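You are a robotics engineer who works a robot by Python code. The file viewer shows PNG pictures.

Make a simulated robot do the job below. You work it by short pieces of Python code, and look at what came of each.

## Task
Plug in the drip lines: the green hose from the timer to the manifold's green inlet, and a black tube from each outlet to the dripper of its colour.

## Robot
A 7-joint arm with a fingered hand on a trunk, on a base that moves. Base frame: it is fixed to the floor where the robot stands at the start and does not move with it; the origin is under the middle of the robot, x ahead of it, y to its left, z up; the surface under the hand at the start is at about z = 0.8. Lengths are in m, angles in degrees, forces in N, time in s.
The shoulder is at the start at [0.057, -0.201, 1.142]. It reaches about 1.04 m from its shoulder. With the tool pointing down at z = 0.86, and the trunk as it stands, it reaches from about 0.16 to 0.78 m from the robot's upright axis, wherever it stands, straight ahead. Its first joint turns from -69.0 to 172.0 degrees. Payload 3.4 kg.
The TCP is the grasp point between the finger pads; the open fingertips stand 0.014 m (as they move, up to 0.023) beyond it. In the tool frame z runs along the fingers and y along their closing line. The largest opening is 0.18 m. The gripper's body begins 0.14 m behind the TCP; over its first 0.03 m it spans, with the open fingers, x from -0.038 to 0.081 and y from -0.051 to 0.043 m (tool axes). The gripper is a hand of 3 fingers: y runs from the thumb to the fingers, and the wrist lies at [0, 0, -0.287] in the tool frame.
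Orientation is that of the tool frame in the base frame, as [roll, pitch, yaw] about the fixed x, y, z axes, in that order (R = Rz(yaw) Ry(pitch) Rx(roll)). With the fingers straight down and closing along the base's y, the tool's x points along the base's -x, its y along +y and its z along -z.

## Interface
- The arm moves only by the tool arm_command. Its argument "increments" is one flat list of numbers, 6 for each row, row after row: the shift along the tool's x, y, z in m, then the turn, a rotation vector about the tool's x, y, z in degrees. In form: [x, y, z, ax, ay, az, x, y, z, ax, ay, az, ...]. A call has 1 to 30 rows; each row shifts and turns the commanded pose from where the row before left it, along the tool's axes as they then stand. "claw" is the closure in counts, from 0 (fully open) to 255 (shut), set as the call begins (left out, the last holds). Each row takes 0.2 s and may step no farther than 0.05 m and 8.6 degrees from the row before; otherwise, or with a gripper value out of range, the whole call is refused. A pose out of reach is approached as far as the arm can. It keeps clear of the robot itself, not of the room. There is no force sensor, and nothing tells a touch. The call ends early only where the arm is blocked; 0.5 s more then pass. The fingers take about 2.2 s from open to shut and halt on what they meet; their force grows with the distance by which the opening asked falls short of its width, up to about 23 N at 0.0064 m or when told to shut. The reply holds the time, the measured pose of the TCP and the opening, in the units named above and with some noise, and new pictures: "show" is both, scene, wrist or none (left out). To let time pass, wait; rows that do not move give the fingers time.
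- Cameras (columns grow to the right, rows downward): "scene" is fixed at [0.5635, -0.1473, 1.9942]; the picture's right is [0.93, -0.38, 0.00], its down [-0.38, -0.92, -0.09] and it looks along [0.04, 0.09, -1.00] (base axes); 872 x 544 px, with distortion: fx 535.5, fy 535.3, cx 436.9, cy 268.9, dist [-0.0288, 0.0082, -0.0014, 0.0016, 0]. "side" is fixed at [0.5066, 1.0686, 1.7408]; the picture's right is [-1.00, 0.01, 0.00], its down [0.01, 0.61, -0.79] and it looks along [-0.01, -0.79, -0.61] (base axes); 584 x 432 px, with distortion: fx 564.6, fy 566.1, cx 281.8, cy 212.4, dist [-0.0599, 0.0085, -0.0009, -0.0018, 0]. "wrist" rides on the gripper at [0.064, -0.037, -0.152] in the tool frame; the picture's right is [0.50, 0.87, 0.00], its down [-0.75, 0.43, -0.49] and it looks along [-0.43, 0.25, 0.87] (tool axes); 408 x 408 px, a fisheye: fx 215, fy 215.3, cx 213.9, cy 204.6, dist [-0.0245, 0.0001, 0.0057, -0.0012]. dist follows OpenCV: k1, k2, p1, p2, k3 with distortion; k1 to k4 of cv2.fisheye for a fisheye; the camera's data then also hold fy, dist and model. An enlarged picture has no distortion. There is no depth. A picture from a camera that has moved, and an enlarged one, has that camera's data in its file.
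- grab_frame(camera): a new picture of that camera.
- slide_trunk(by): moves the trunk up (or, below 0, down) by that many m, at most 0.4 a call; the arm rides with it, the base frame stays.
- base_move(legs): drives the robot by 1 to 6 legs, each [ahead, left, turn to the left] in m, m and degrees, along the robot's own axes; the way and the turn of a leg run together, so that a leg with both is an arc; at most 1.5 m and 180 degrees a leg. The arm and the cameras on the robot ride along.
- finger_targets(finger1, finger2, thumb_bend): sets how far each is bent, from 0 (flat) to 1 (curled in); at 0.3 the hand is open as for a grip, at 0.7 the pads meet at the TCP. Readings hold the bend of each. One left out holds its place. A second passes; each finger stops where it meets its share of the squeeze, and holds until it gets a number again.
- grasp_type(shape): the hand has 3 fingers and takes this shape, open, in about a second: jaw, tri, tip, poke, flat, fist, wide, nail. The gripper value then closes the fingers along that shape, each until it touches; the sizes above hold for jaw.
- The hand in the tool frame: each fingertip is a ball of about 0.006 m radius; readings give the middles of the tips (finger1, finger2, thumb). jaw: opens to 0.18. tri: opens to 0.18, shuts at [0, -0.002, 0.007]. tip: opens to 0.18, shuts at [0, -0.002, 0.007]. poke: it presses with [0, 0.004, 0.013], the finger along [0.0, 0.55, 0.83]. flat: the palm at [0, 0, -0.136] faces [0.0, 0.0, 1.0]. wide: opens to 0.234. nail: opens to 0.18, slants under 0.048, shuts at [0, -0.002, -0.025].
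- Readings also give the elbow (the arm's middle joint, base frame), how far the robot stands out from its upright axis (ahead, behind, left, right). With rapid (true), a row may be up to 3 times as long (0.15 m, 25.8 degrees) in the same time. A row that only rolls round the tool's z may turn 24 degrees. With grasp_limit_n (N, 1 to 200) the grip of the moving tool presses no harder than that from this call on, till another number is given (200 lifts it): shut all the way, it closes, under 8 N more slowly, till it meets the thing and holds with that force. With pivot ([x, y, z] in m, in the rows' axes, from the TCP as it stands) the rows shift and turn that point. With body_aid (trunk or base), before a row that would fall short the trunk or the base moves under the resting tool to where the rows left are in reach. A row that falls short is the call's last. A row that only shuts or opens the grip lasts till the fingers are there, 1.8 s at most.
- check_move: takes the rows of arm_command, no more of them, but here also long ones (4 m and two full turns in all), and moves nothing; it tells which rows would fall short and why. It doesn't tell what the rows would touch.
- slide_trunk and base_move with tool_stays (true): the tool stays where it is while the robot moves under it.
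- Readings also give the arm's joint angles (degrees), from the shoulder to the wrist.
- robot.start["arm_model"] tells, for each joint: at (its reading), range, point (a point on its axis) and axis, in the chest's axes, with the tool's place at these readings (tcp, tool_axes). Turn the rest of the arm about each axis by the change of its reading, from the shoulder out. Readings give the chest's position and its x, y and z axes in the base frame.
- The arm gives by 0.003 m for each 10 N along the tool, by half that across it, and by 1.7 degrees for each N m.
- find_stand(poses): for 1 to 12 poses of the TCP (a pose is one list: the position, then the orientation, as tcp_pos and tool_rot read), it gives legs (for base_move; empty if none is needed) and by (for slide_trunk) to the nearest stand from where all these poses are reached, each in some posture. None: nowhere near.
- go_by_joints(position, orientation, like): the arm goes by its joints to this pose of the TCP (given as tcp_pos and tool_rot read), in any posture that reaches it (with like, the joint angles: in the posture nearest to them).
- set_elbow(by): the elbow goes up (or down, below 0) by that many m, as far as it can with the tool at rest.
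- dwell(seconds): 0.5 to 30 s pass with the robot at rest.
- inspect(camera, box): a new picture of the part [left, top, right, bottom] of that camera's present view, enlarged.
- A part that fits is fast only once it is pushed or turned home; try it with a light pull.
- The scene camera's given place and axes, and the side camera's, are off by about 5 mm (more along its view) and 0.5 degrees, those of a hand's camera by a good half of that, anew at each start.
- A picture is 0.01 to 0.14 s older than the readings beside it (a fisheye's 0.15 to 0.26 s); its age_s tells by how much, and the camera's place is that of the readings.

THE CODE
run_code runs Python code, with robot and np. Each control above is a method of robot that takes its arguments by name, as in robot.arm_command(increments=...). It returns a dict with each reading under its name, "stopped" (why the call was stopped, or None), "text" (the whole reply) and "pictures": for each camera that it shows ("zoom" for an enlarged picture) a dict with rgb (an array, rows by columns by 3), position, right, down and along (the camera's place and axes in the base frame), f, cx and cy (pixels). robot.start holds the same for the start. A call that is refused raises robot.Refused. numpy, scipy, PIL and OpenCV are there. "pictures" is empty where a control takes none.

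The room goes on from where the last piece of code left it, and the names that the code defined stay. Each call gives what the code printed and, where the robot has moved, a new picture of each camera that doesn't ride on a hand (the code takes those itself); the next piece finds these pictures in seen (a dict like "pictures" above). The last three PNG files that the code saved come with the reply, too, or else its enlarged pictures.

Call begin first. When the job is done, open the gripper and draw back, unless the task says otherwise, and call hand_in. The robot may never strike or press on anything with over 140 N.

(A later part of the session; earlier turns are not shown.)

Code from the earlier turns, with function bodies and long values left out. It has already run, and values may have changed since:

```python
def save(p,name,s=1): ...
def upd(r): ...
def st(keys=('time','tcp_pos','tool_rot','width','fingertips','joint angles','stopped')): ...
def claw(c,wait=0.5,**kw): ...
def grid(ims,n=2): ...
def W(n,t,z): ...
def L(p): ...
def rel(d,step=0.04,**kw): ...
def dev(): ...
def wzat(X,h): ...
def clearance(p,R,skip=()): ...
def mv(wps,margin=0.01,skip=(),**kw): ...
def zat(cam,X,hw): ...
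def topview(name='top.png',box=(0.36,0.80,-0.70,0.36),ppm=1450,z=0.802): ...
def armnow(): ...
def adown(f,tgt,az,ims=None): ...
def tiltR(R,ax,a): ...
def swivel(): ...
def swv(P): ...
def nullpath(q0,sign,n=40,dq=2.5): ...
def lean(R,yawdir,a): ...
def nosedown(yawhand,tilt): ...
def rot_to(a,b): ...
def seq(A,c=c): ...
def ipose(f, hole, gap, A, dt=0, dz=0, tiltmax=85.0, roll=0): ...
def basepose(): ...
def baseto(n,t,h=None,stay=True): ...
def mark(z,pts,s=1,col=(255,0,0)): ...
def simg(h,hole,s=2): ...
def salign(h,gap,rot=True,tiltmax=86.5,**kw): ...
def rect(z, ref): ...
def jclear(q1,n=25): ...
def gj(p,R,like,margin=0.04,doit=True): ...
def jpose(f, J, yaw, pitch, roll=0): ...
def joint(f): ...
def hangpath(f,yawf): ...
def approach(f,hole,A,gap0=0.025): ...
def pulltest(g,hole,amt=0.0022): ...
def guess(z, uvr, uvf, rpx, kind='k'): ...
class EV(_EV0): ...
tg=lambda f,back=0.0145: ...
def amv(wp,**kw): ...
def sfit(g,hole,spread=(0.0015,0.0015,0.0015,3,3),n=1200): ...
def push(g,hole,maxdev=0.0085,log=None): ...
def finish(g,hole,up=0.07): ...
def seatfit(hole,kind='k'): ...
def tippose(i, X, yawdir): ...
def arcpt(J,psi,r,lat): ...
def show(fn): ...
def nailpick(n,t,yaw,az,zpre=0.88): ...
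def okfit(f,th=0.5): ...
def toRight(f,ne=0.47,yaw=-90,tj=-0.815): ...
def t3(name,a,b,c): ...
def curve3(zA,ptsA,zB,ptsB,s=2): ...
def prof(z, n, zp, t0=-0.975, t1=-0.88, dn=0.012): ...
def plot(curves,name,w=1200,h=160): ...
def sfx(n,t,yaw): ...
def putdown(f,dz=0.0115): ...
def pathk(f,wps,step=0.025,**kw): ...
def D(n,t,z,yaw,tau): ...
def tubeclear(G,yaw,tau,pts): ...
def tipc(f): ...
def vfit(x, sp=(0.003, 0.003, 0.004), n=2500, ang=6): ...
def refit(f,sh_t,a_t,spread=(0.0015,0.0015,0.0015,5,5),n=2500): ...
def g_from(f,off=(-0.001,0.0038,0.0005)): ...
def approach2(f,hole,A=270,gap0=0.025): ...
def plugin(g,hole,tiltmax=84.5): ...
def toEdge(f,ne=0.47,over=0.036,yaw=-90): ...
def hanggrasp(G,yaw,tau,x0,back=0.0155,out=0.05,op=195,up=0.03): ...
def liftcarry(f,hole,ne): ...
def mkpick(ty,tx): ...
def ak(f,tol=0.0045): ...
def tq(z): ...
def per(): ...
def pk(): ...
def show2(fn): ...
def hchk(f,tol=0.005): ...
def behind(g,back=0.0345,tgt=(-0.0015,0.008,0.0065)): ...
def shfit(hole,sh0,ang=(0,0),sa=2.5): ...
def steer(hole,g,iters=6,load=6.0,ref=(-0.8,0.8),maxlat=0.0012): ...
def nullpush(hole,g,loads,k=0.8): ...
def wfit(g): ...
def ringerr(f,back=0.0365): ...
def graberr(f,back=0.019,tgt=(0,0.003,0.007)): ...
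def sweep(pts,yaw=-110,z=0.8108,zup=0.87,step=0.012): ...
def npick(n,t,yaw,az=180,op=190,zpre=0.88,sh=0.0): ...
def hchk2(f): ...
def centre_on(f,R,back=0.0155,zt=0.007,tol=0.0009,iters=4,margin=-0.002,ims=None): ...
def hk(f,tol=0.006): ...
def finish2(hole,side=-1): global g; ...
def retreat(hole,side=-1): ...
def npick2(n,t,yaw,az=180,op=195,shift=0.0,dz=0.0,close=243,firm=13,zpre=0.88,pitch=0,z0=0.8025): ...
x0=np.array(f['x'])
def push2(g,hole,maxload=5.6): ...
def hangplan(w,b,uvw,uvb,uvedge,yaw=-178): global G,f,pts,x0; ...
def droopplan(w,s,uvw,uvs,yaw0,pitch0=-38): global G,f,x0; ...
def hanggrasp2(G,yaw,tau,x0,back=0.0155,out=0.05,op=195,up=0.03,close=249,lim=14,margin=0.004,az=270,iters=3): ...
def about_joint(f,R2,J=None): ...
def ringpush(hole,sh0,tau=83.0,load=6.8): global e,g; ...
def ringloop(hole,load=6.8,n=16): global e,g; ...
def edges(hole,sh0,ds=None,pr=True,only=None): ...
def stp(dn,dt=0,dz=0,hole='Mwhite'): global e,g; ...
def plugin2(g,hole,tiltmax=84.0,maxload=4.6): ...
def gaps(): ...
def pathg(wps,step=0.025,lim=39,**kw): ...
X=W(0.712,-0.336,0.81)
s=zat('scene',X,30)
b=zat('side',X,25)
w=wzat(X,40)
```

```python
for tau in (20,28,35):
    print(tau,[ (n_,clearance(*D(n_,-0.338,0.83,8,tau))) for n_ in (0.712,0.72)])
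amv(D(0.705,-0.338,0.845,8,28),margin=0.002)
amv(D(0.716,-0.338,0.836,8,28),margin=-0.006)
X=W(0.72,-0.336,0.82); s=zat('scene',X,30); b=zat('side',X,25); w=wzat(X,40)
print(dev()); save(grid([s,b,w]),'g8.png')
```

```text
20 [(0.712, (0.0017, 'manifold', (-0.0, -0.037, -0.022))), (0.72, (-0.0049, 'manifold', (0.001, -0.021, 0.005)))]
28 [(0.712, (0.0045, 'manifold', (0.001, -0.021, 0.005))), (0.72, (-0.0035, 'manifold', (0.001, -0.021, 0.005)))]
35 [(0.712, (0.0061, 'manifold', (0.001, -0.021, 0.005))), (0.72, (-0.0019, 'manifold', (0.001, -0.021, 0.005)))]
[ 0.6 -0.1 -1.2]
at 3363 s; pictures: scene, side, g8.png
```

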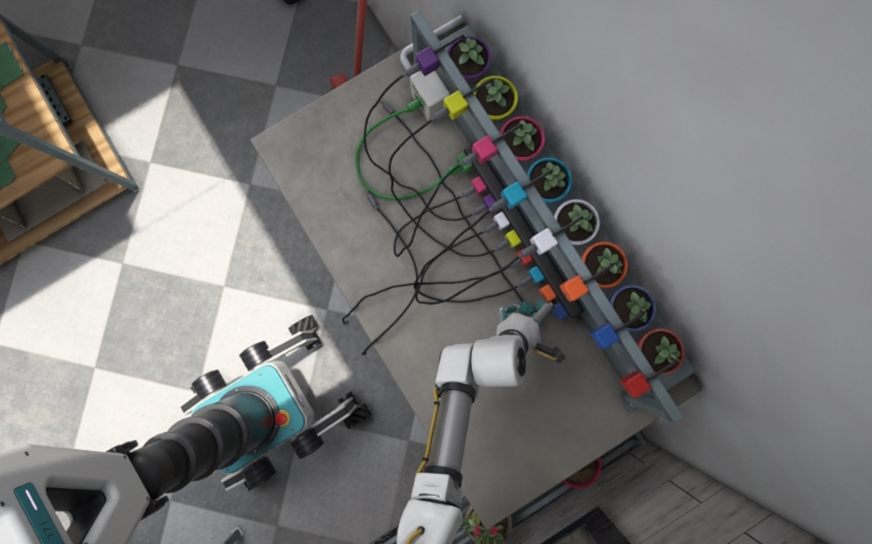

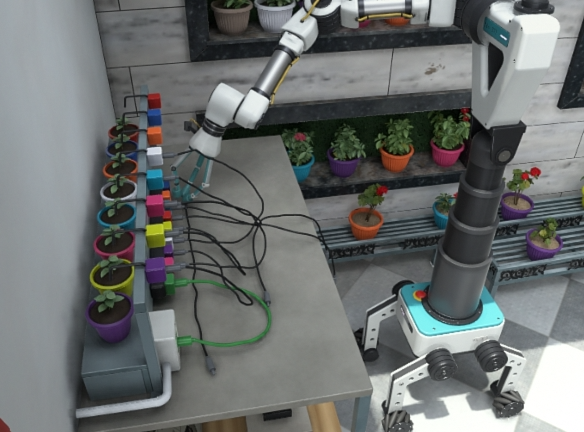

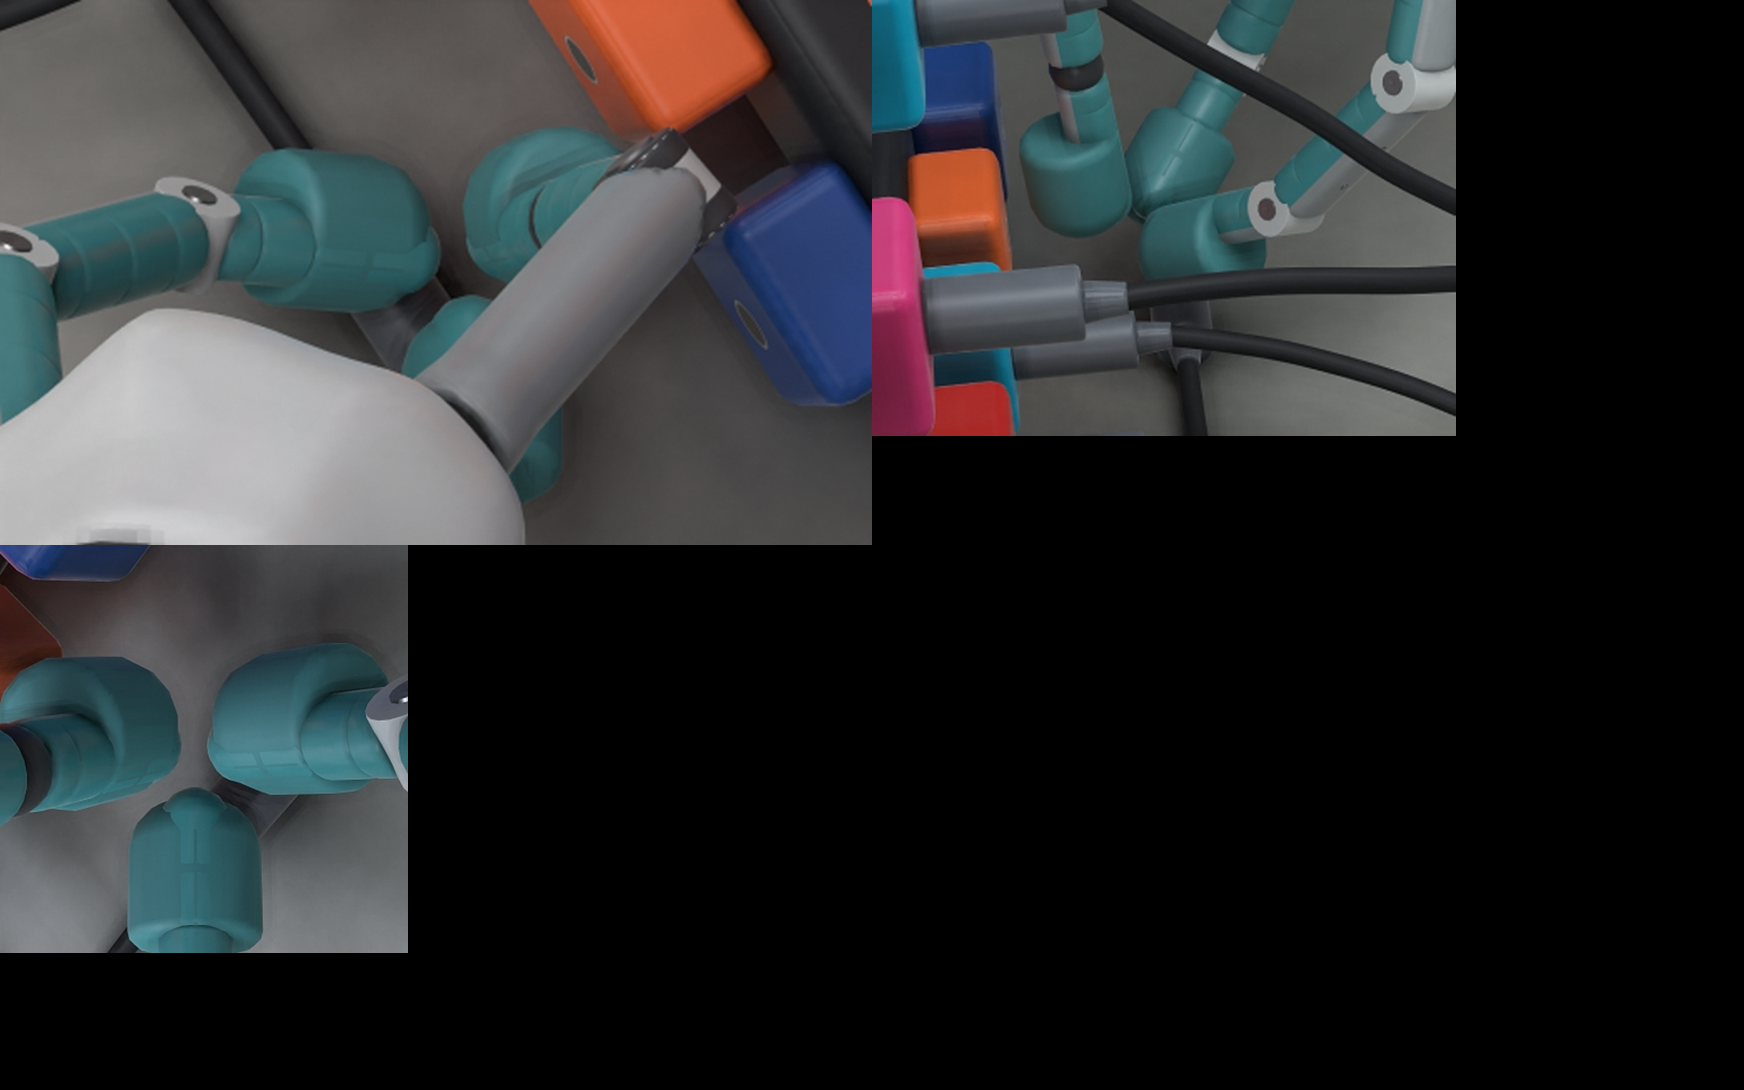

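```python
amv(D(0.69,-0.345,0.87,8,28),margin=-0.002)
mv([D(0.62,-0.42,0.93,-20,20),D(0.58,-0.44,0.95,-90,0),D(0.60,-0.42,0.93,-150,-6),D(0.64,-0.38,0.90,-176,-12)])
claw(214,0.6)
print([ (n_,clearance(*D(n_,-0.338,0.816,-178,-12))) for n_ in (0.705,0.710,0.714)])
amv(D(0.706,-0.338,0.845,-178,-12),margin=0.0)
st()
X=W(0.712,-0.336,0.815); s=zat('scene',X,30); b=zat('side',X,25); w=wzat(X,40)
save(grid([s,b,w]),'g9.png')
```

```text
[(0.705, (0.0045, 'table', (0.0, -0.032, 0.004))), (0.71, (0.0045, 'table', (0.0, -0.032, 0.004))), (0.714, (0.0041, 'manifold', (-0.028, 0.016, 0.006)))]
{'time': 3373.0, 'tcp_pos': [0.753, -0.2109, 0.8491], 'tool_rot': [168.3, 0.1, 101.8], 'width': 0.0296, 'fingertips': [[0.0185, 0.0105, 0.0076], [-0.0182, 0.0101, 0.0075], [0.0004, -0.0214, 0.0062]], 'joint angles': [87.9, 8.4, -118.6, 43.2, 102.7, -58.0, 32.7], 'stopped': None}
at 3373 s; pictures: scene, side, g9.png
```

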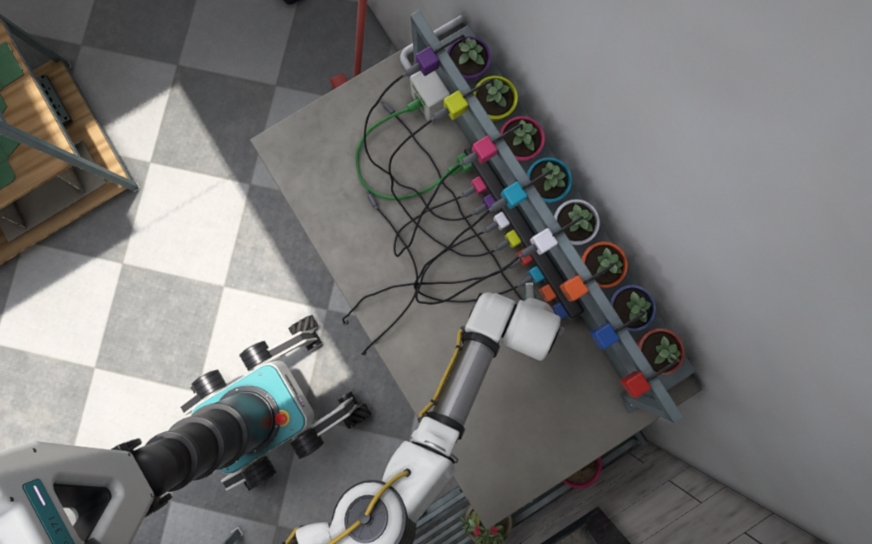

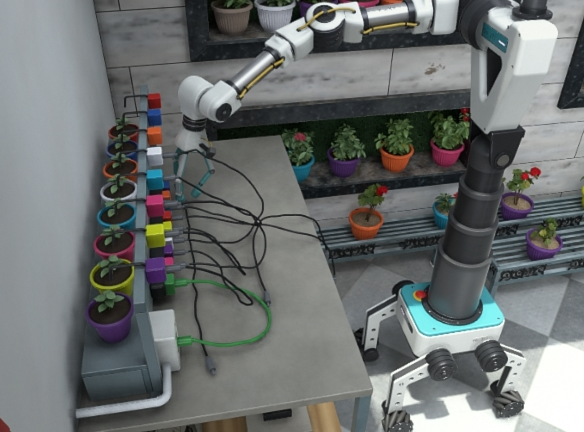

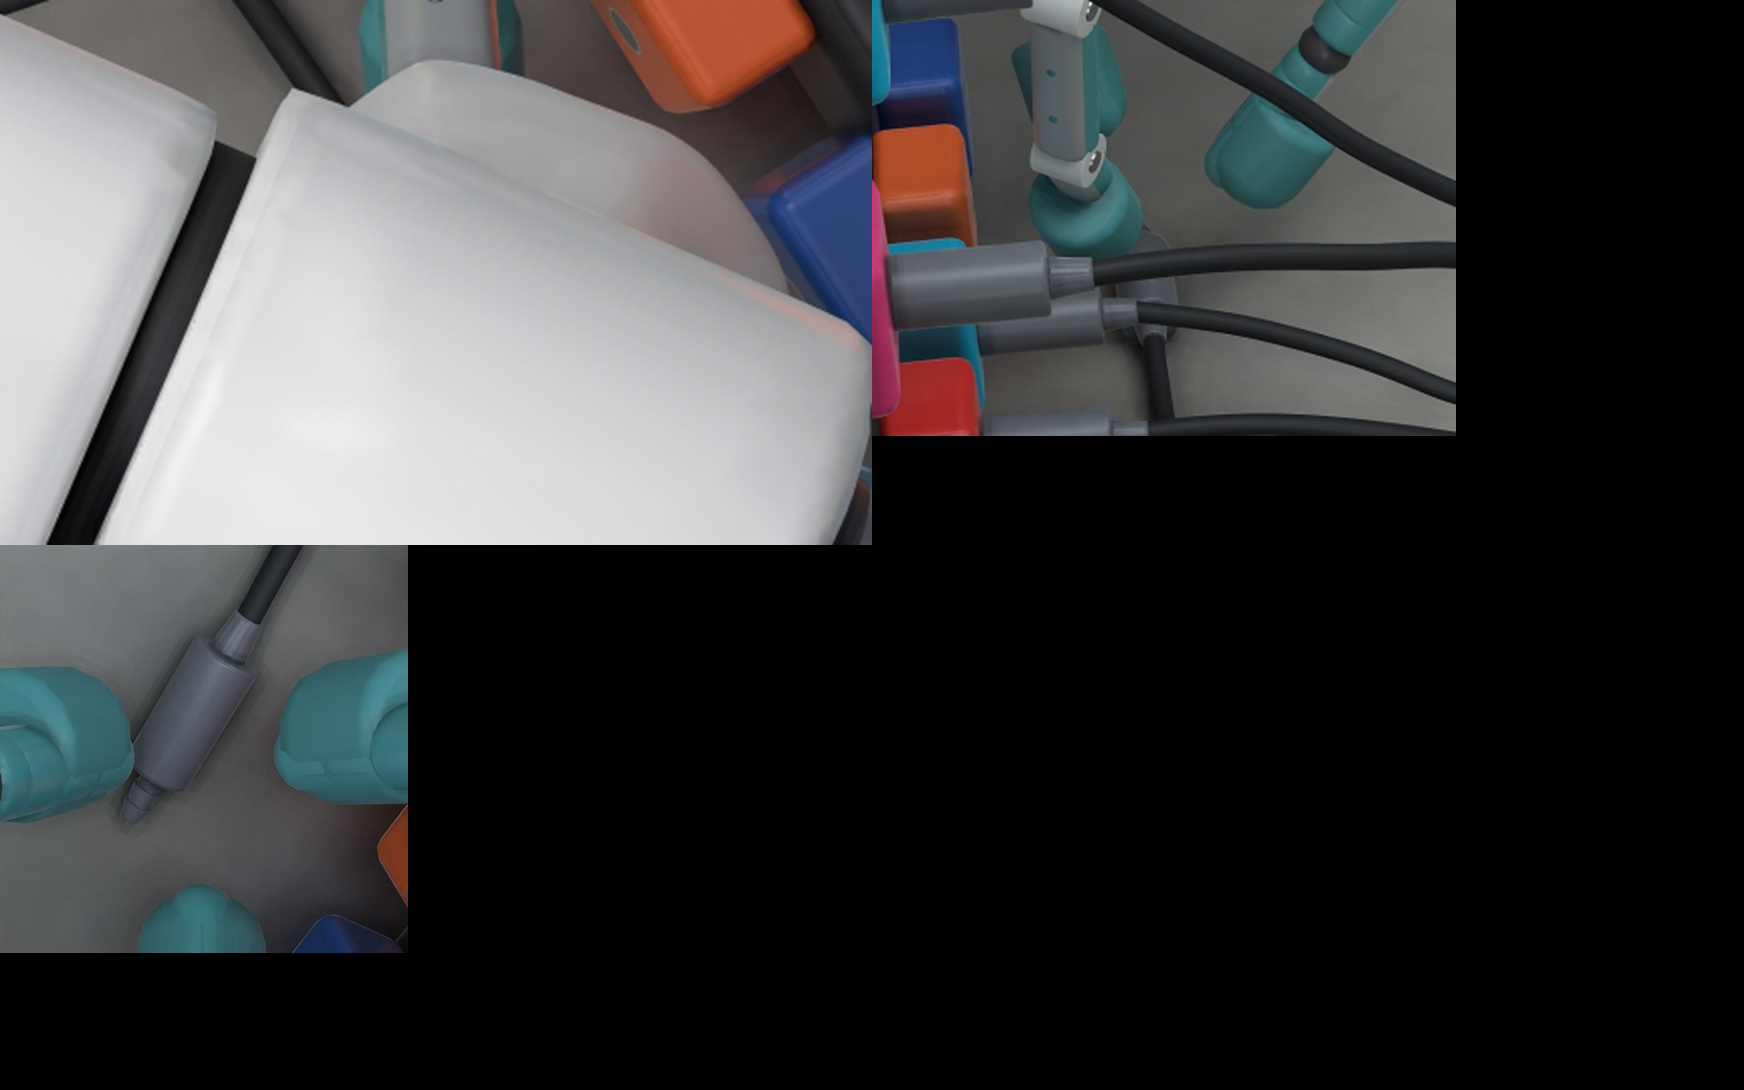

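```python
amv(D(0.711,-0.338,0.828,-178,-12),margin=0.0,step=0.01)
amv(D(0.711,-0.338,0.8135,-178,-12),margin=-0.001,step=0.006); robot.dwell(seconds=0.5); print(dev())
w0=wzat(W(0.711,-0.336,0.805),40)
claw(238,1.2,grasp_limit_n=5); st(); print(dev())
w1=wzat(W(0.711,-0.336,0.805),40)
amv(D(0.685,-0.355,0.8138,-178,-12),margin=-0.001,step=0.01); robot.dwell(seconds=0.5)
w2=wzat(W(0.685,-0.355,0.805),40); print(dev(),gaps())
save(grid([w0,w1,w2],3),'g10.png')
```

```text
[-1.3 -1.4 -1.2]
{'time': 3379.0, 'tcp_pos': [0.7559, -0.2136, 0.8206], 'tool_rot': [168.2, 0.1, 101.8], 'width': 0.0169, 'fingertips': [[0.0068, 0.0062, 0.006], [-0.0084, 0.0047, 0.0051], [0.0001, -0.0118, 0.0065]], 'joint angles': [82.9, 4.5, -116.4, 32.9, 102.7, -57.9, 27.3], 'stopped': None}
[-0.9 -1.   0.5]
[-0.6 -0.6  1.2] [17.4 15.5 13.6]
at 3381 s; pictures: scene, side, g10.png
```

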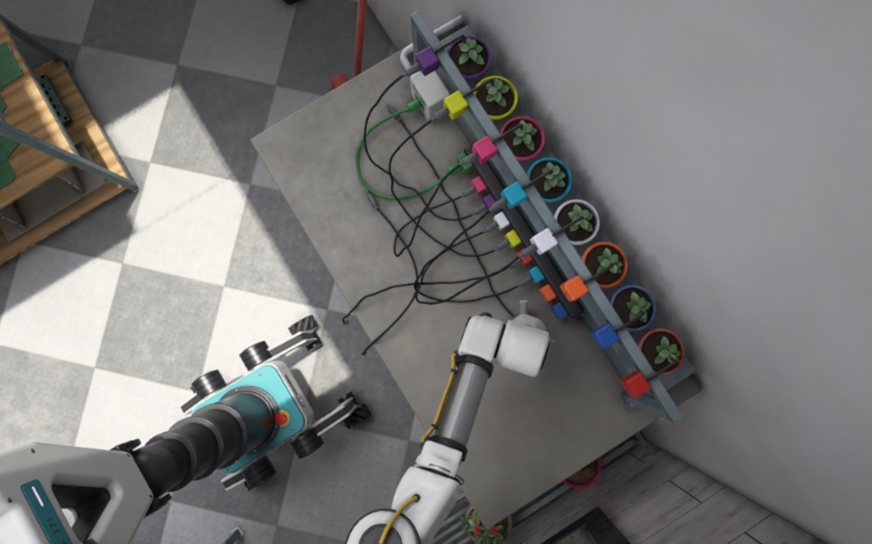

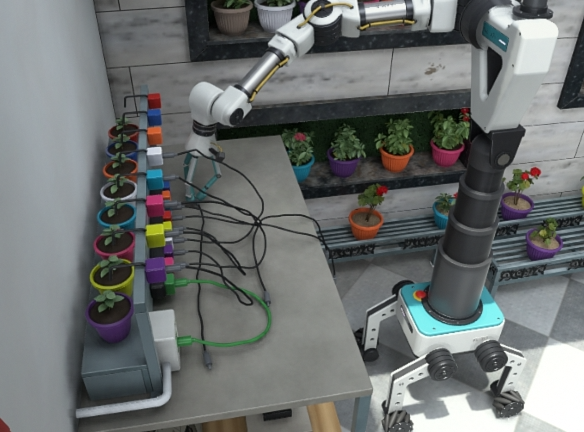

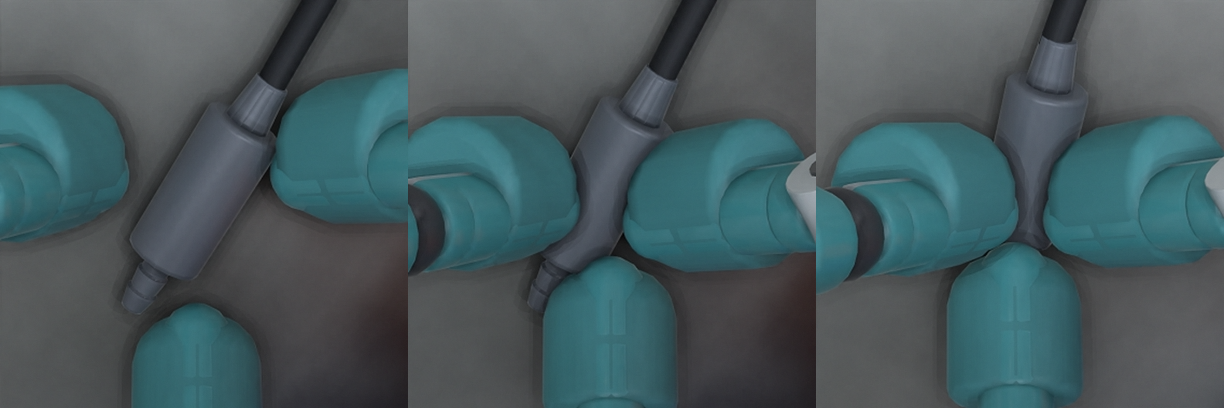

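```python
amv(D(0.65,-0.39,0.8133,-178,-10),margin=-0.001,step=0.012); robot.dwell(seconds=0.5)
w0=wzat(W(0.65,-0.39,0.805),40); print(dev(),gaps())
amv(D(0.625,-0.45,0.8130,-178,-8),margin=-0.001,step=0.012); robot.dwell(seconds=0.5)
w1=wzat(W(0.625,-0.45,0.805),50); print(dev(),gaps())
save(grid([w0,w1],3),'g11.png')
```

```text
[-0.6  0.6  1.3] [13.2 18.2 13.6]
[-0.5  0.6  0.8] [17.3 20.6 17.8]
at 3386 s; pictures: scene, side, g11.png
```

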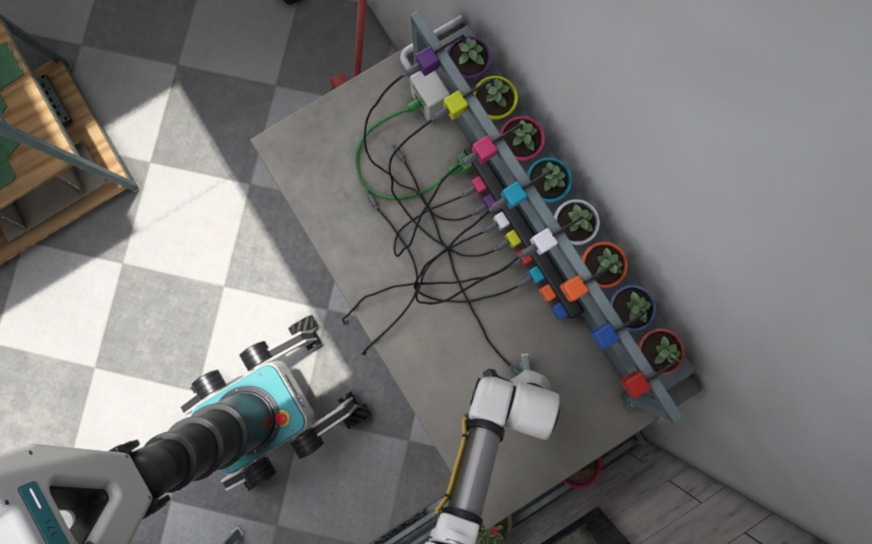

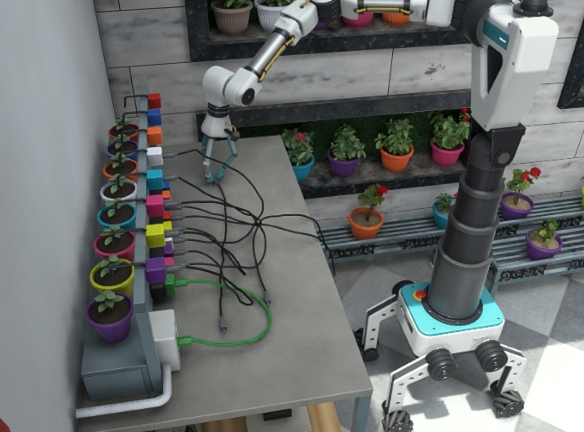

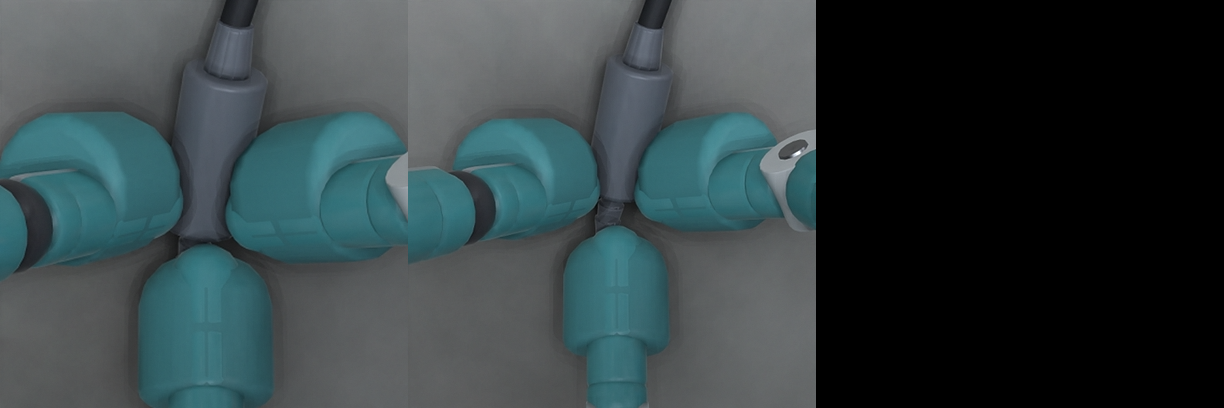

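```python
claw(205,0.8,grasp_limit_n=200)
rel((0,0,0.04),step=0.015,margin=-0.002)
mv([D(0.55,-0.56,0.93,-140,0),D(0.48,-0.58,0.95,-100,0)])
baseto(0.02,-0.24,0,stay=True)
topview('top.png',(0.30,0.80,-0.70,0.25),1400)
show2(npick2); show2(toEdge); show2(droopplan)
```

```text
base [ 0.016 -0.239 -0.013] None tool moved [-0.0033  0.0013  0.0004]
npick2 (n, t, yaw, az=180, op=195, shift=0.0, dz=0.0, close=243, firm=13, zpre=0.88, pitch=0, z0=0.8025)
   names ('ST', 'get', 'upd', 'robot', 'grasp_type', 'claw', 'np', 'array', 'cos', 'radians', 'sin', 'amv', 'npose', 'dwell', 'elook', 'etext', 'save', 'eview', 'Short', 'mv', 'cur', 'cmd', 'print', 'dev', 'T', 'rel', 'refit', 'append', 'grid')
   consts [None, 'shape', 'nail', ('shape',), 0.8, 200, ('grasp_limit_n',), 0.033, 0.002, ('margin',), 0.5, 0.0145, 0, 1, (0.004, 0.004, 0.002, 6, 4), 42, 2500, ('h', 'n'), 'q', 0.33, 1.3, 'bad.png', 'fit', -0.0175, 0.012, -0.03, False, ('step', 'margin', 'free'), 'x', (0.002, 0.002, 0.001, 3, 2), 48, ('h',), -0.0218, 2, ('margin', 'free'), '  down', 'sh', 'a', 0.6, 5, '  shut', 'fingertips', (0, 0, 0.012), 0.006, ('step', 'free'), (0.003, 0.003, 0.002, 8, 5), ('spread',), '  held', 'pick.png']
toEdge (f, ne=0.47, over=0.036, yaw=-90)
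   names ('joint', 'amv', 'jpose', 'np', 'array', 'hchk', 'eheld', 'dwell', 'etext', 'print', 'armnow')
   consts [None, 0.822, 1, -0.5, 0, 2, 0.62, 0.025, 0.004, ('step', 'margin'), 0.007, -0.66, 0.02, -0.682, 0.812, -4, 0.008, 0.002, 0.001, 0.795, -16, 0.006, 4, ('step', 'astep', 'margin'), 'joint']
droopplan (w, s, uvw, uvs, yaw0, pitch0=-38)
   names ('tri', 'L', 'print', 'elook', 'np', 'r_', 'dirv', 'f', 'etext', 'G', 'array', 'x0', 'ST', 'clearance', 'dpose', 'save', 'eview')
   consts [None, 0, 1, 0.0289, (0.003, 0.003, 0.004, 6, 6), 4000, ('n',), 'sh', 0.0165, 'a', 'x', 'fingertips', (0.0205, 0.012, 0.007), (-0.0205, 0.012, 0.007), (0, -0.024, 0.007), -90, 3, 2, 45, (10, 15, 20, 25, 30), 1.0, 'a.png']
at 3397 s; pictures: scene, side, top.png
```

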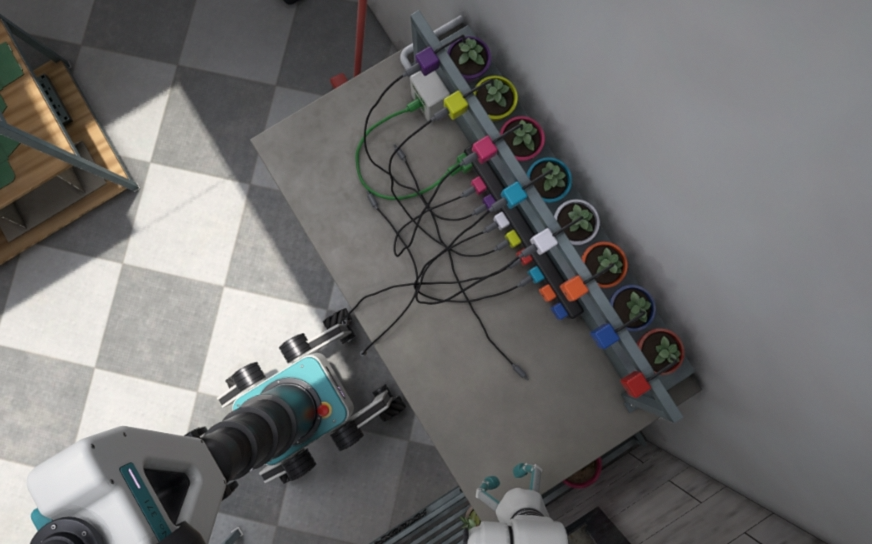

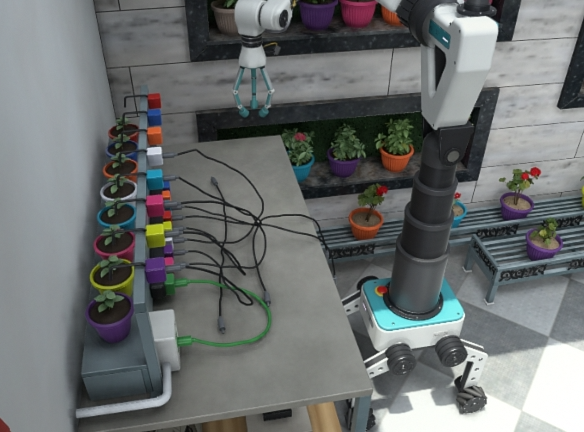

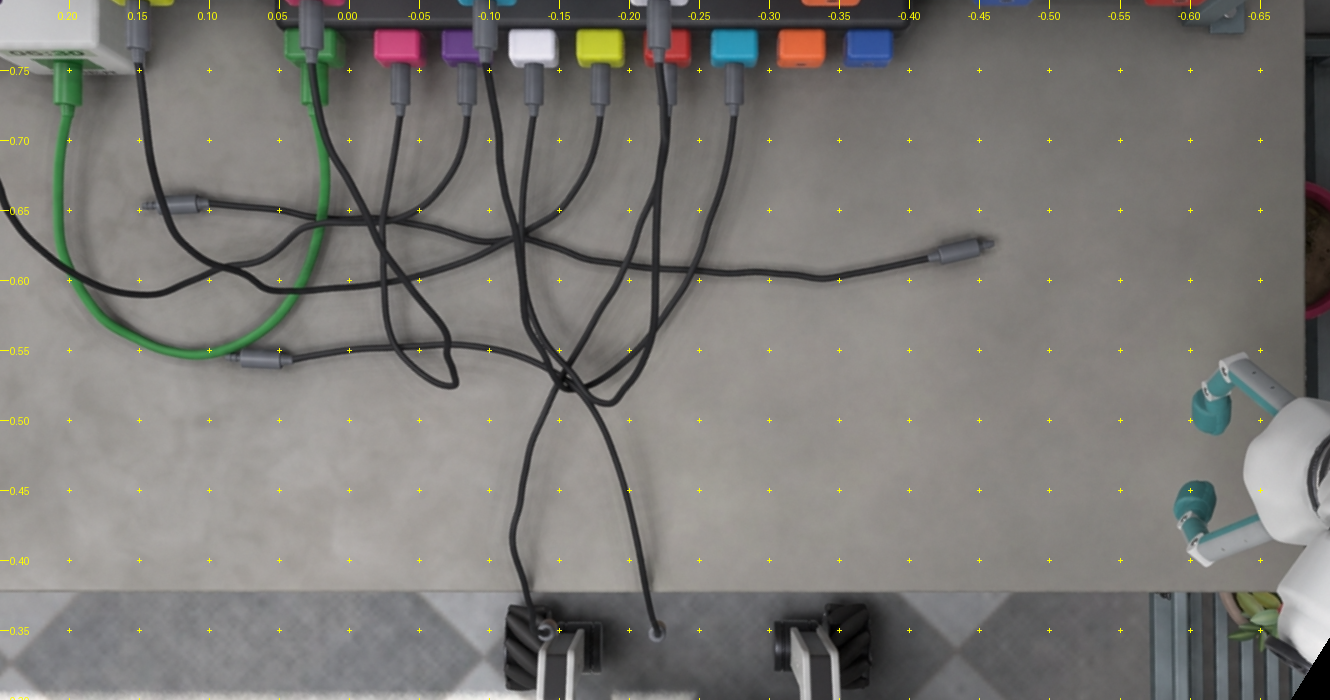

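```python
mv([D(0.58,-0.48,0.93,-130,0)])
f=npick2(0.6214,-0.437,-77,180,op=204,dz=0.0015)
```

```text
tool: sh [-11.2  -2.7   6.1] a [-0.999 -0.015 -0.035] | x [  0.6229  -0.4477   0.8037 -77.5976   1.995 ] [(0.49, 0.98, 1.0)] [ 0.2 -1.8 -1. ]
 tool: sh [-15.6  -2.4 -21.6] a [-0.999  0.01  -0.033] | x [  0.6243  -0.4474   0.8042 -77.2061   1.6536] [(0.46, 0.94, 1.0)] [-0.4 -0.5 -1. ]
  down [-0.2 -0.2 -0.6]
  shut [[0.0094, 0.0065, -0.0257], [-0.0101, 0.007, -0.0269], [-0.0001, -0.0139, -0.0251]]
 tool: sh [-16.6  -3.3 -23.5] a [-0.996 -0.032 -0.088] | x [  0.6237  -0.4493   0.8148 -79.1796   4.7859] [(0.44, 0.84, 0.68)] [-0.8 -0.4 -0.8]
  held [[0.0081, 0.0053, -0.0263], [-0.0076, 0.0048, -0.0275], [-0.0001, -0.0139, -0.0263]]
at 3413 s; pictures: scene, side, pick.png
```

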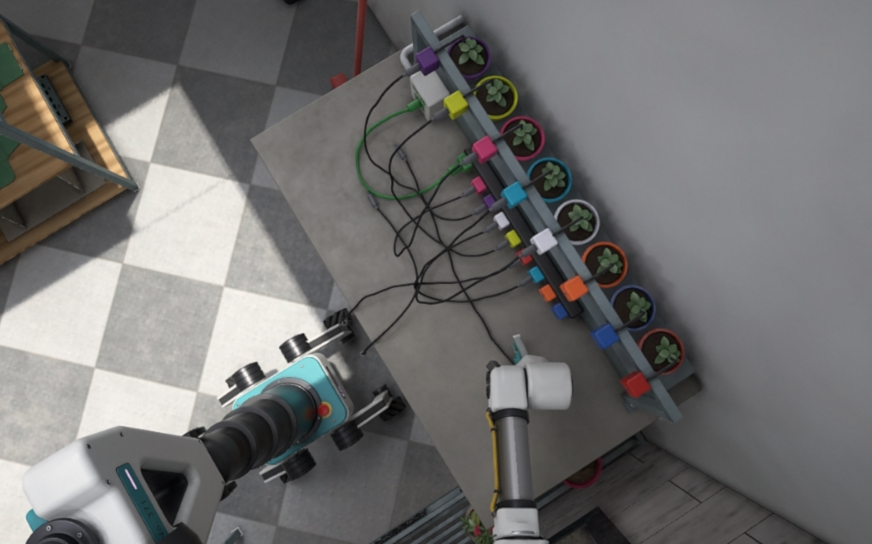

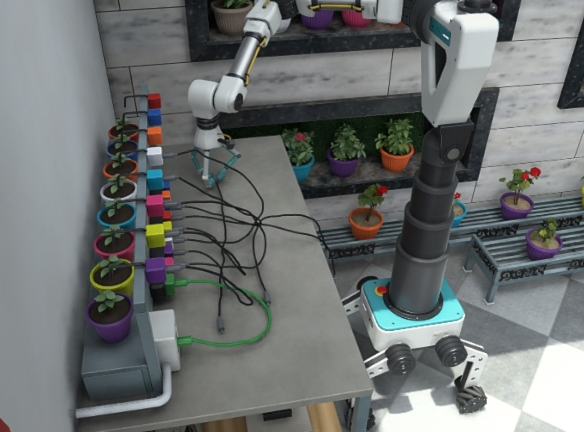

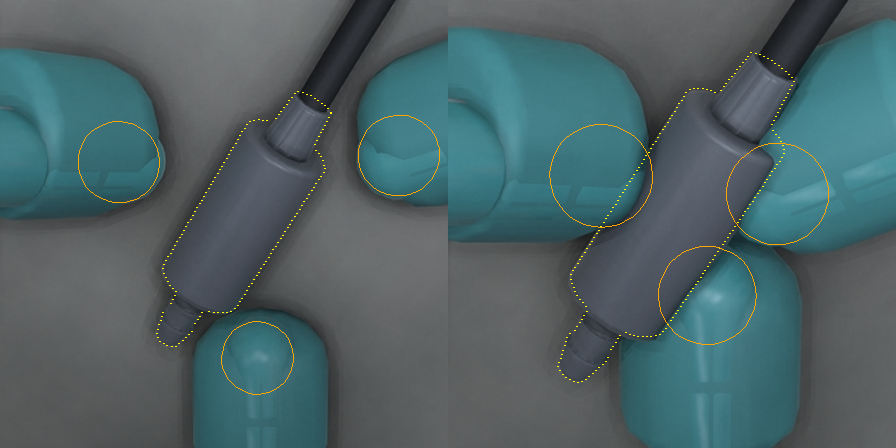

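```python
f=toEdge(f,0.615,over=0.037)
```

```text
tool: sh [-16.5  -3.6 -23. ] a [-0.998 -0.035 -0.054] | x [  0.6154  -0.5543   0.8214 -90.2489  -1.9833] [(0.39, 0.82, 0.62)] [-0.2 -0.9  0.1]
 tool: sh [-16.9  -3.5 -22.6] a [-0.997 -0.04  -0.068] | x [  0.6129  -0.6951   0.8197 -90.5621   0.7975] [(0.42, 0.83, 0.64)] [-0.8  1.2  0.2]
 tool: sh [-16.8  -3.6 -23.3] a [-0.995 -0.046 -0.089] | x [  0.6147  -0.7529   0.7841 -90.2395 -14.4889] [(0.51, 0.78, 0.65)] [-0.  -1.3 -0.4]
joint [ 0.6148 -0.7177  0.7932] (0.087, 'rwall', 'fore')
at 3423 s; pictures: scene, side, 6523_zoom.png, 6525_zoom.png, 6532_zoom.png
```

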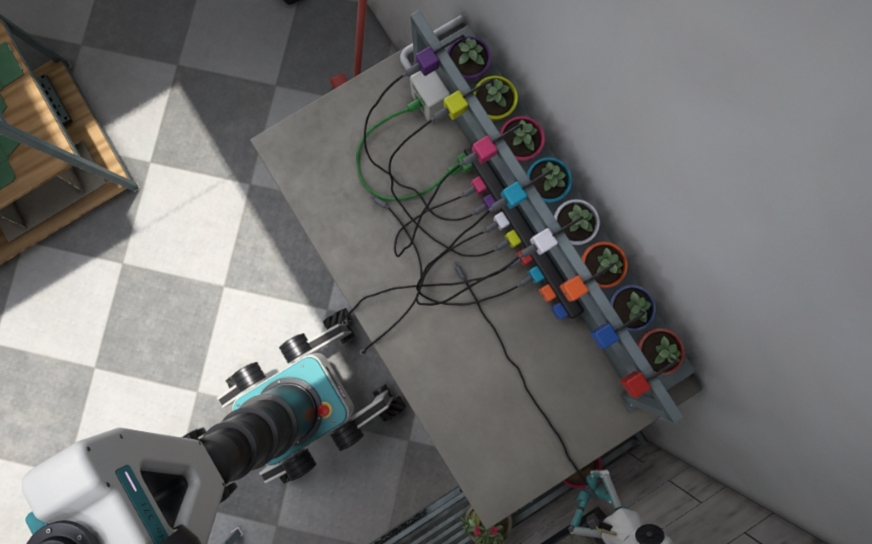

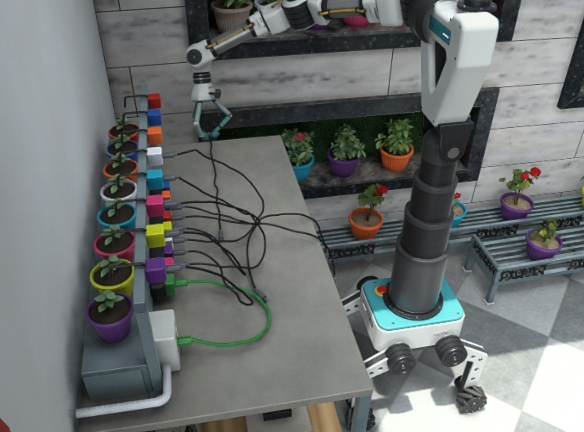

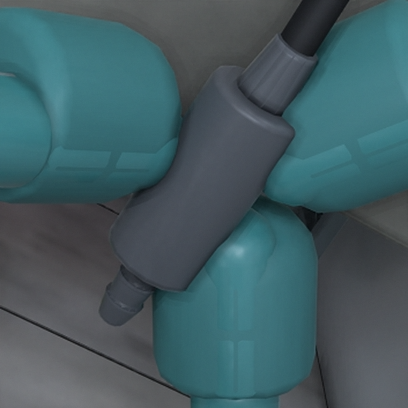

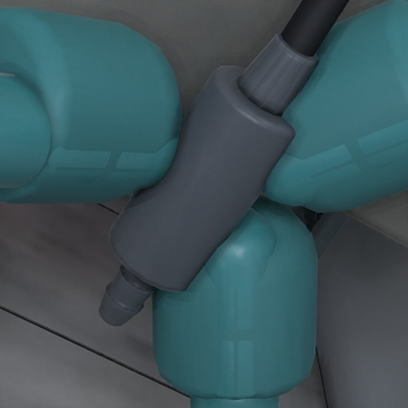

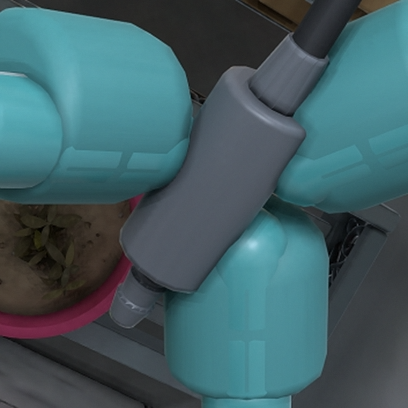

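```python
claw(208,1.2,grasp_limit_n=200); upd(robot.dwell(seconds=1.0))
rel((0,0,0.035),step=0.012,margin=-0.002); upd(robot.dwell(seconds=1.0))
X=W(0.615,-0.728,0.772)
w=wzat(X,45); s=zat('scene',X,35)
save(grid([s,w]),'g12.png')
```

```text
at 3429 s; pictures: scene, side, g12.png
```

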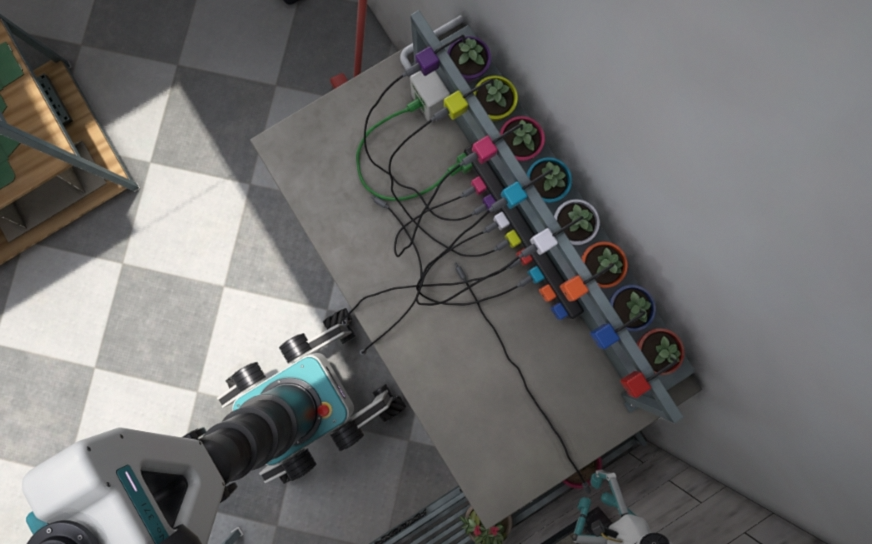

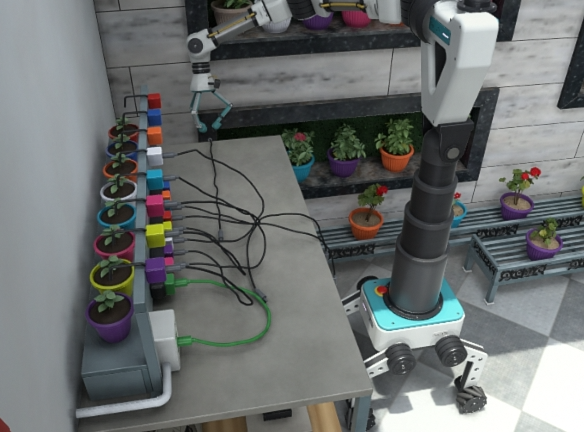

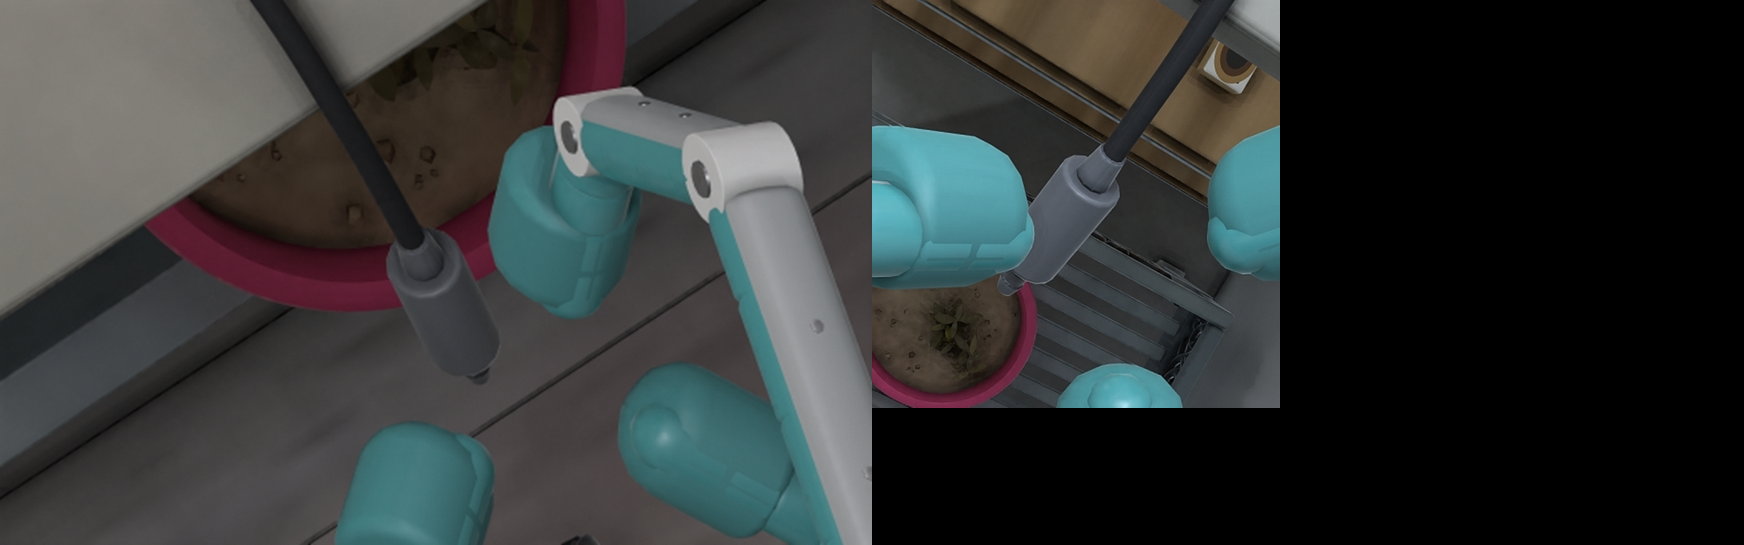

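```python
droopplan(w,s,(221,182),(422,266),-90,-35)
```

```text
[ 0.611  -0.7208  0.7878] [0.0004 0.0004]
 tool: sh [-26.9  -7.2  28.2] a [-0.946 -0.05   0.319] | x [  0.6112  -0.7431   0.7679 -90.7047 -38.2947] [(0.64, 0.88, 0.81)] [-0.5 -0.5  0.7]
[ 0.6113 -0.7301  0.7781]
-90 [(10, 0.011), (15, 0.0083), (20, 0.0061), (25, 0.0045), (30, 0.0033)]
-90.35233719051828 [(10, 0.0108), (15, 0.0081), (20, 0.0058), (25, 0.0042), (30, 0.003)]
at 3429 s; pictures: a.png
```

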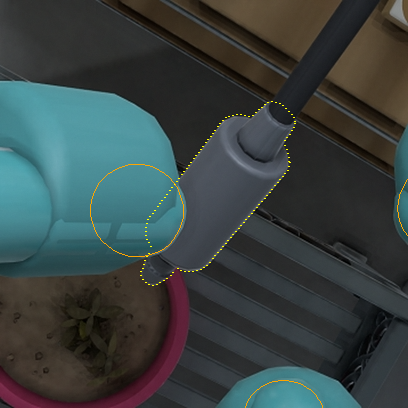

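```python
rel((0,-0.01,0.04))
G=L(f['sh']-0.0145*f['a']); print(G)
yaw=-90.4
f=hanggrasp2(G,yaw,25,x0,back=0.0145,out=0.04,op=208,margin=0.003,az=180-yaw,lim=13); print(gaps())
```

```text
[ 0.6113 -0.7317  0.7769]
 tool: sh [-0.7 39.8 32.1] a [ 0.008 -0.451  0.893] | x [  0.6108  -0.7453   0.7672 -90.7559 -38.2952] [(0.66, 0.94, 1.0)] [-1.4  0.9  0.6]
 tool: sh [ 1.8 -5.3 38. ] a [ 0.019 -0.48   0.877] | x [  0.6109  -0.7459   0.7658 -91.5073 -36.3668] [(0.56, 0.98, 1.0)] [ 1.4 -1.5 -0.3]
 tool: sh [-0.7 -7.8 17.9] a [ 0.028 -0.486  0.873] | x [  0.6104  -0.7461   0.766  -92.1537 -36.0152] [(0.57, 0.89, 0.93)] [-0.5  0.2 -0.6]
 tool: sh [ 0.2 -6.2 18.5] a [ 0.029 -0.485  0.874] | x [  0.6117  -0.7446   0.7667 -92.2247 -35.9301] [(0.56, 0.88, 0.96)] [ 1.8 -0.  -0.5]
  centre [-0.2  0.8  5.8]
[[0.01, 0.0063, 0.0073], [-0.0108, 0.0067, 0.0061], [0.0, -0.0115, 0.0056]] 0.0151
[[0.0096, 0.0064, 0.0071], [-0.0103, 0.0062, 0.0059], [-0.0001, -0.0104, 0.0058]] 0.014
 tool: sh [ 0.1 -4.9 19.3] a [ 0.019 -0.426  0.905] | x [  0.6118  -0.7438   0.7653 -91.6162 -39.7245] [(0.41, 0.51, 0.37)] [ 1.8 -0.1 -0.6]
[19.9 19.4 19.5]
at 3447 s; pictures: scene, side, hg.png
```

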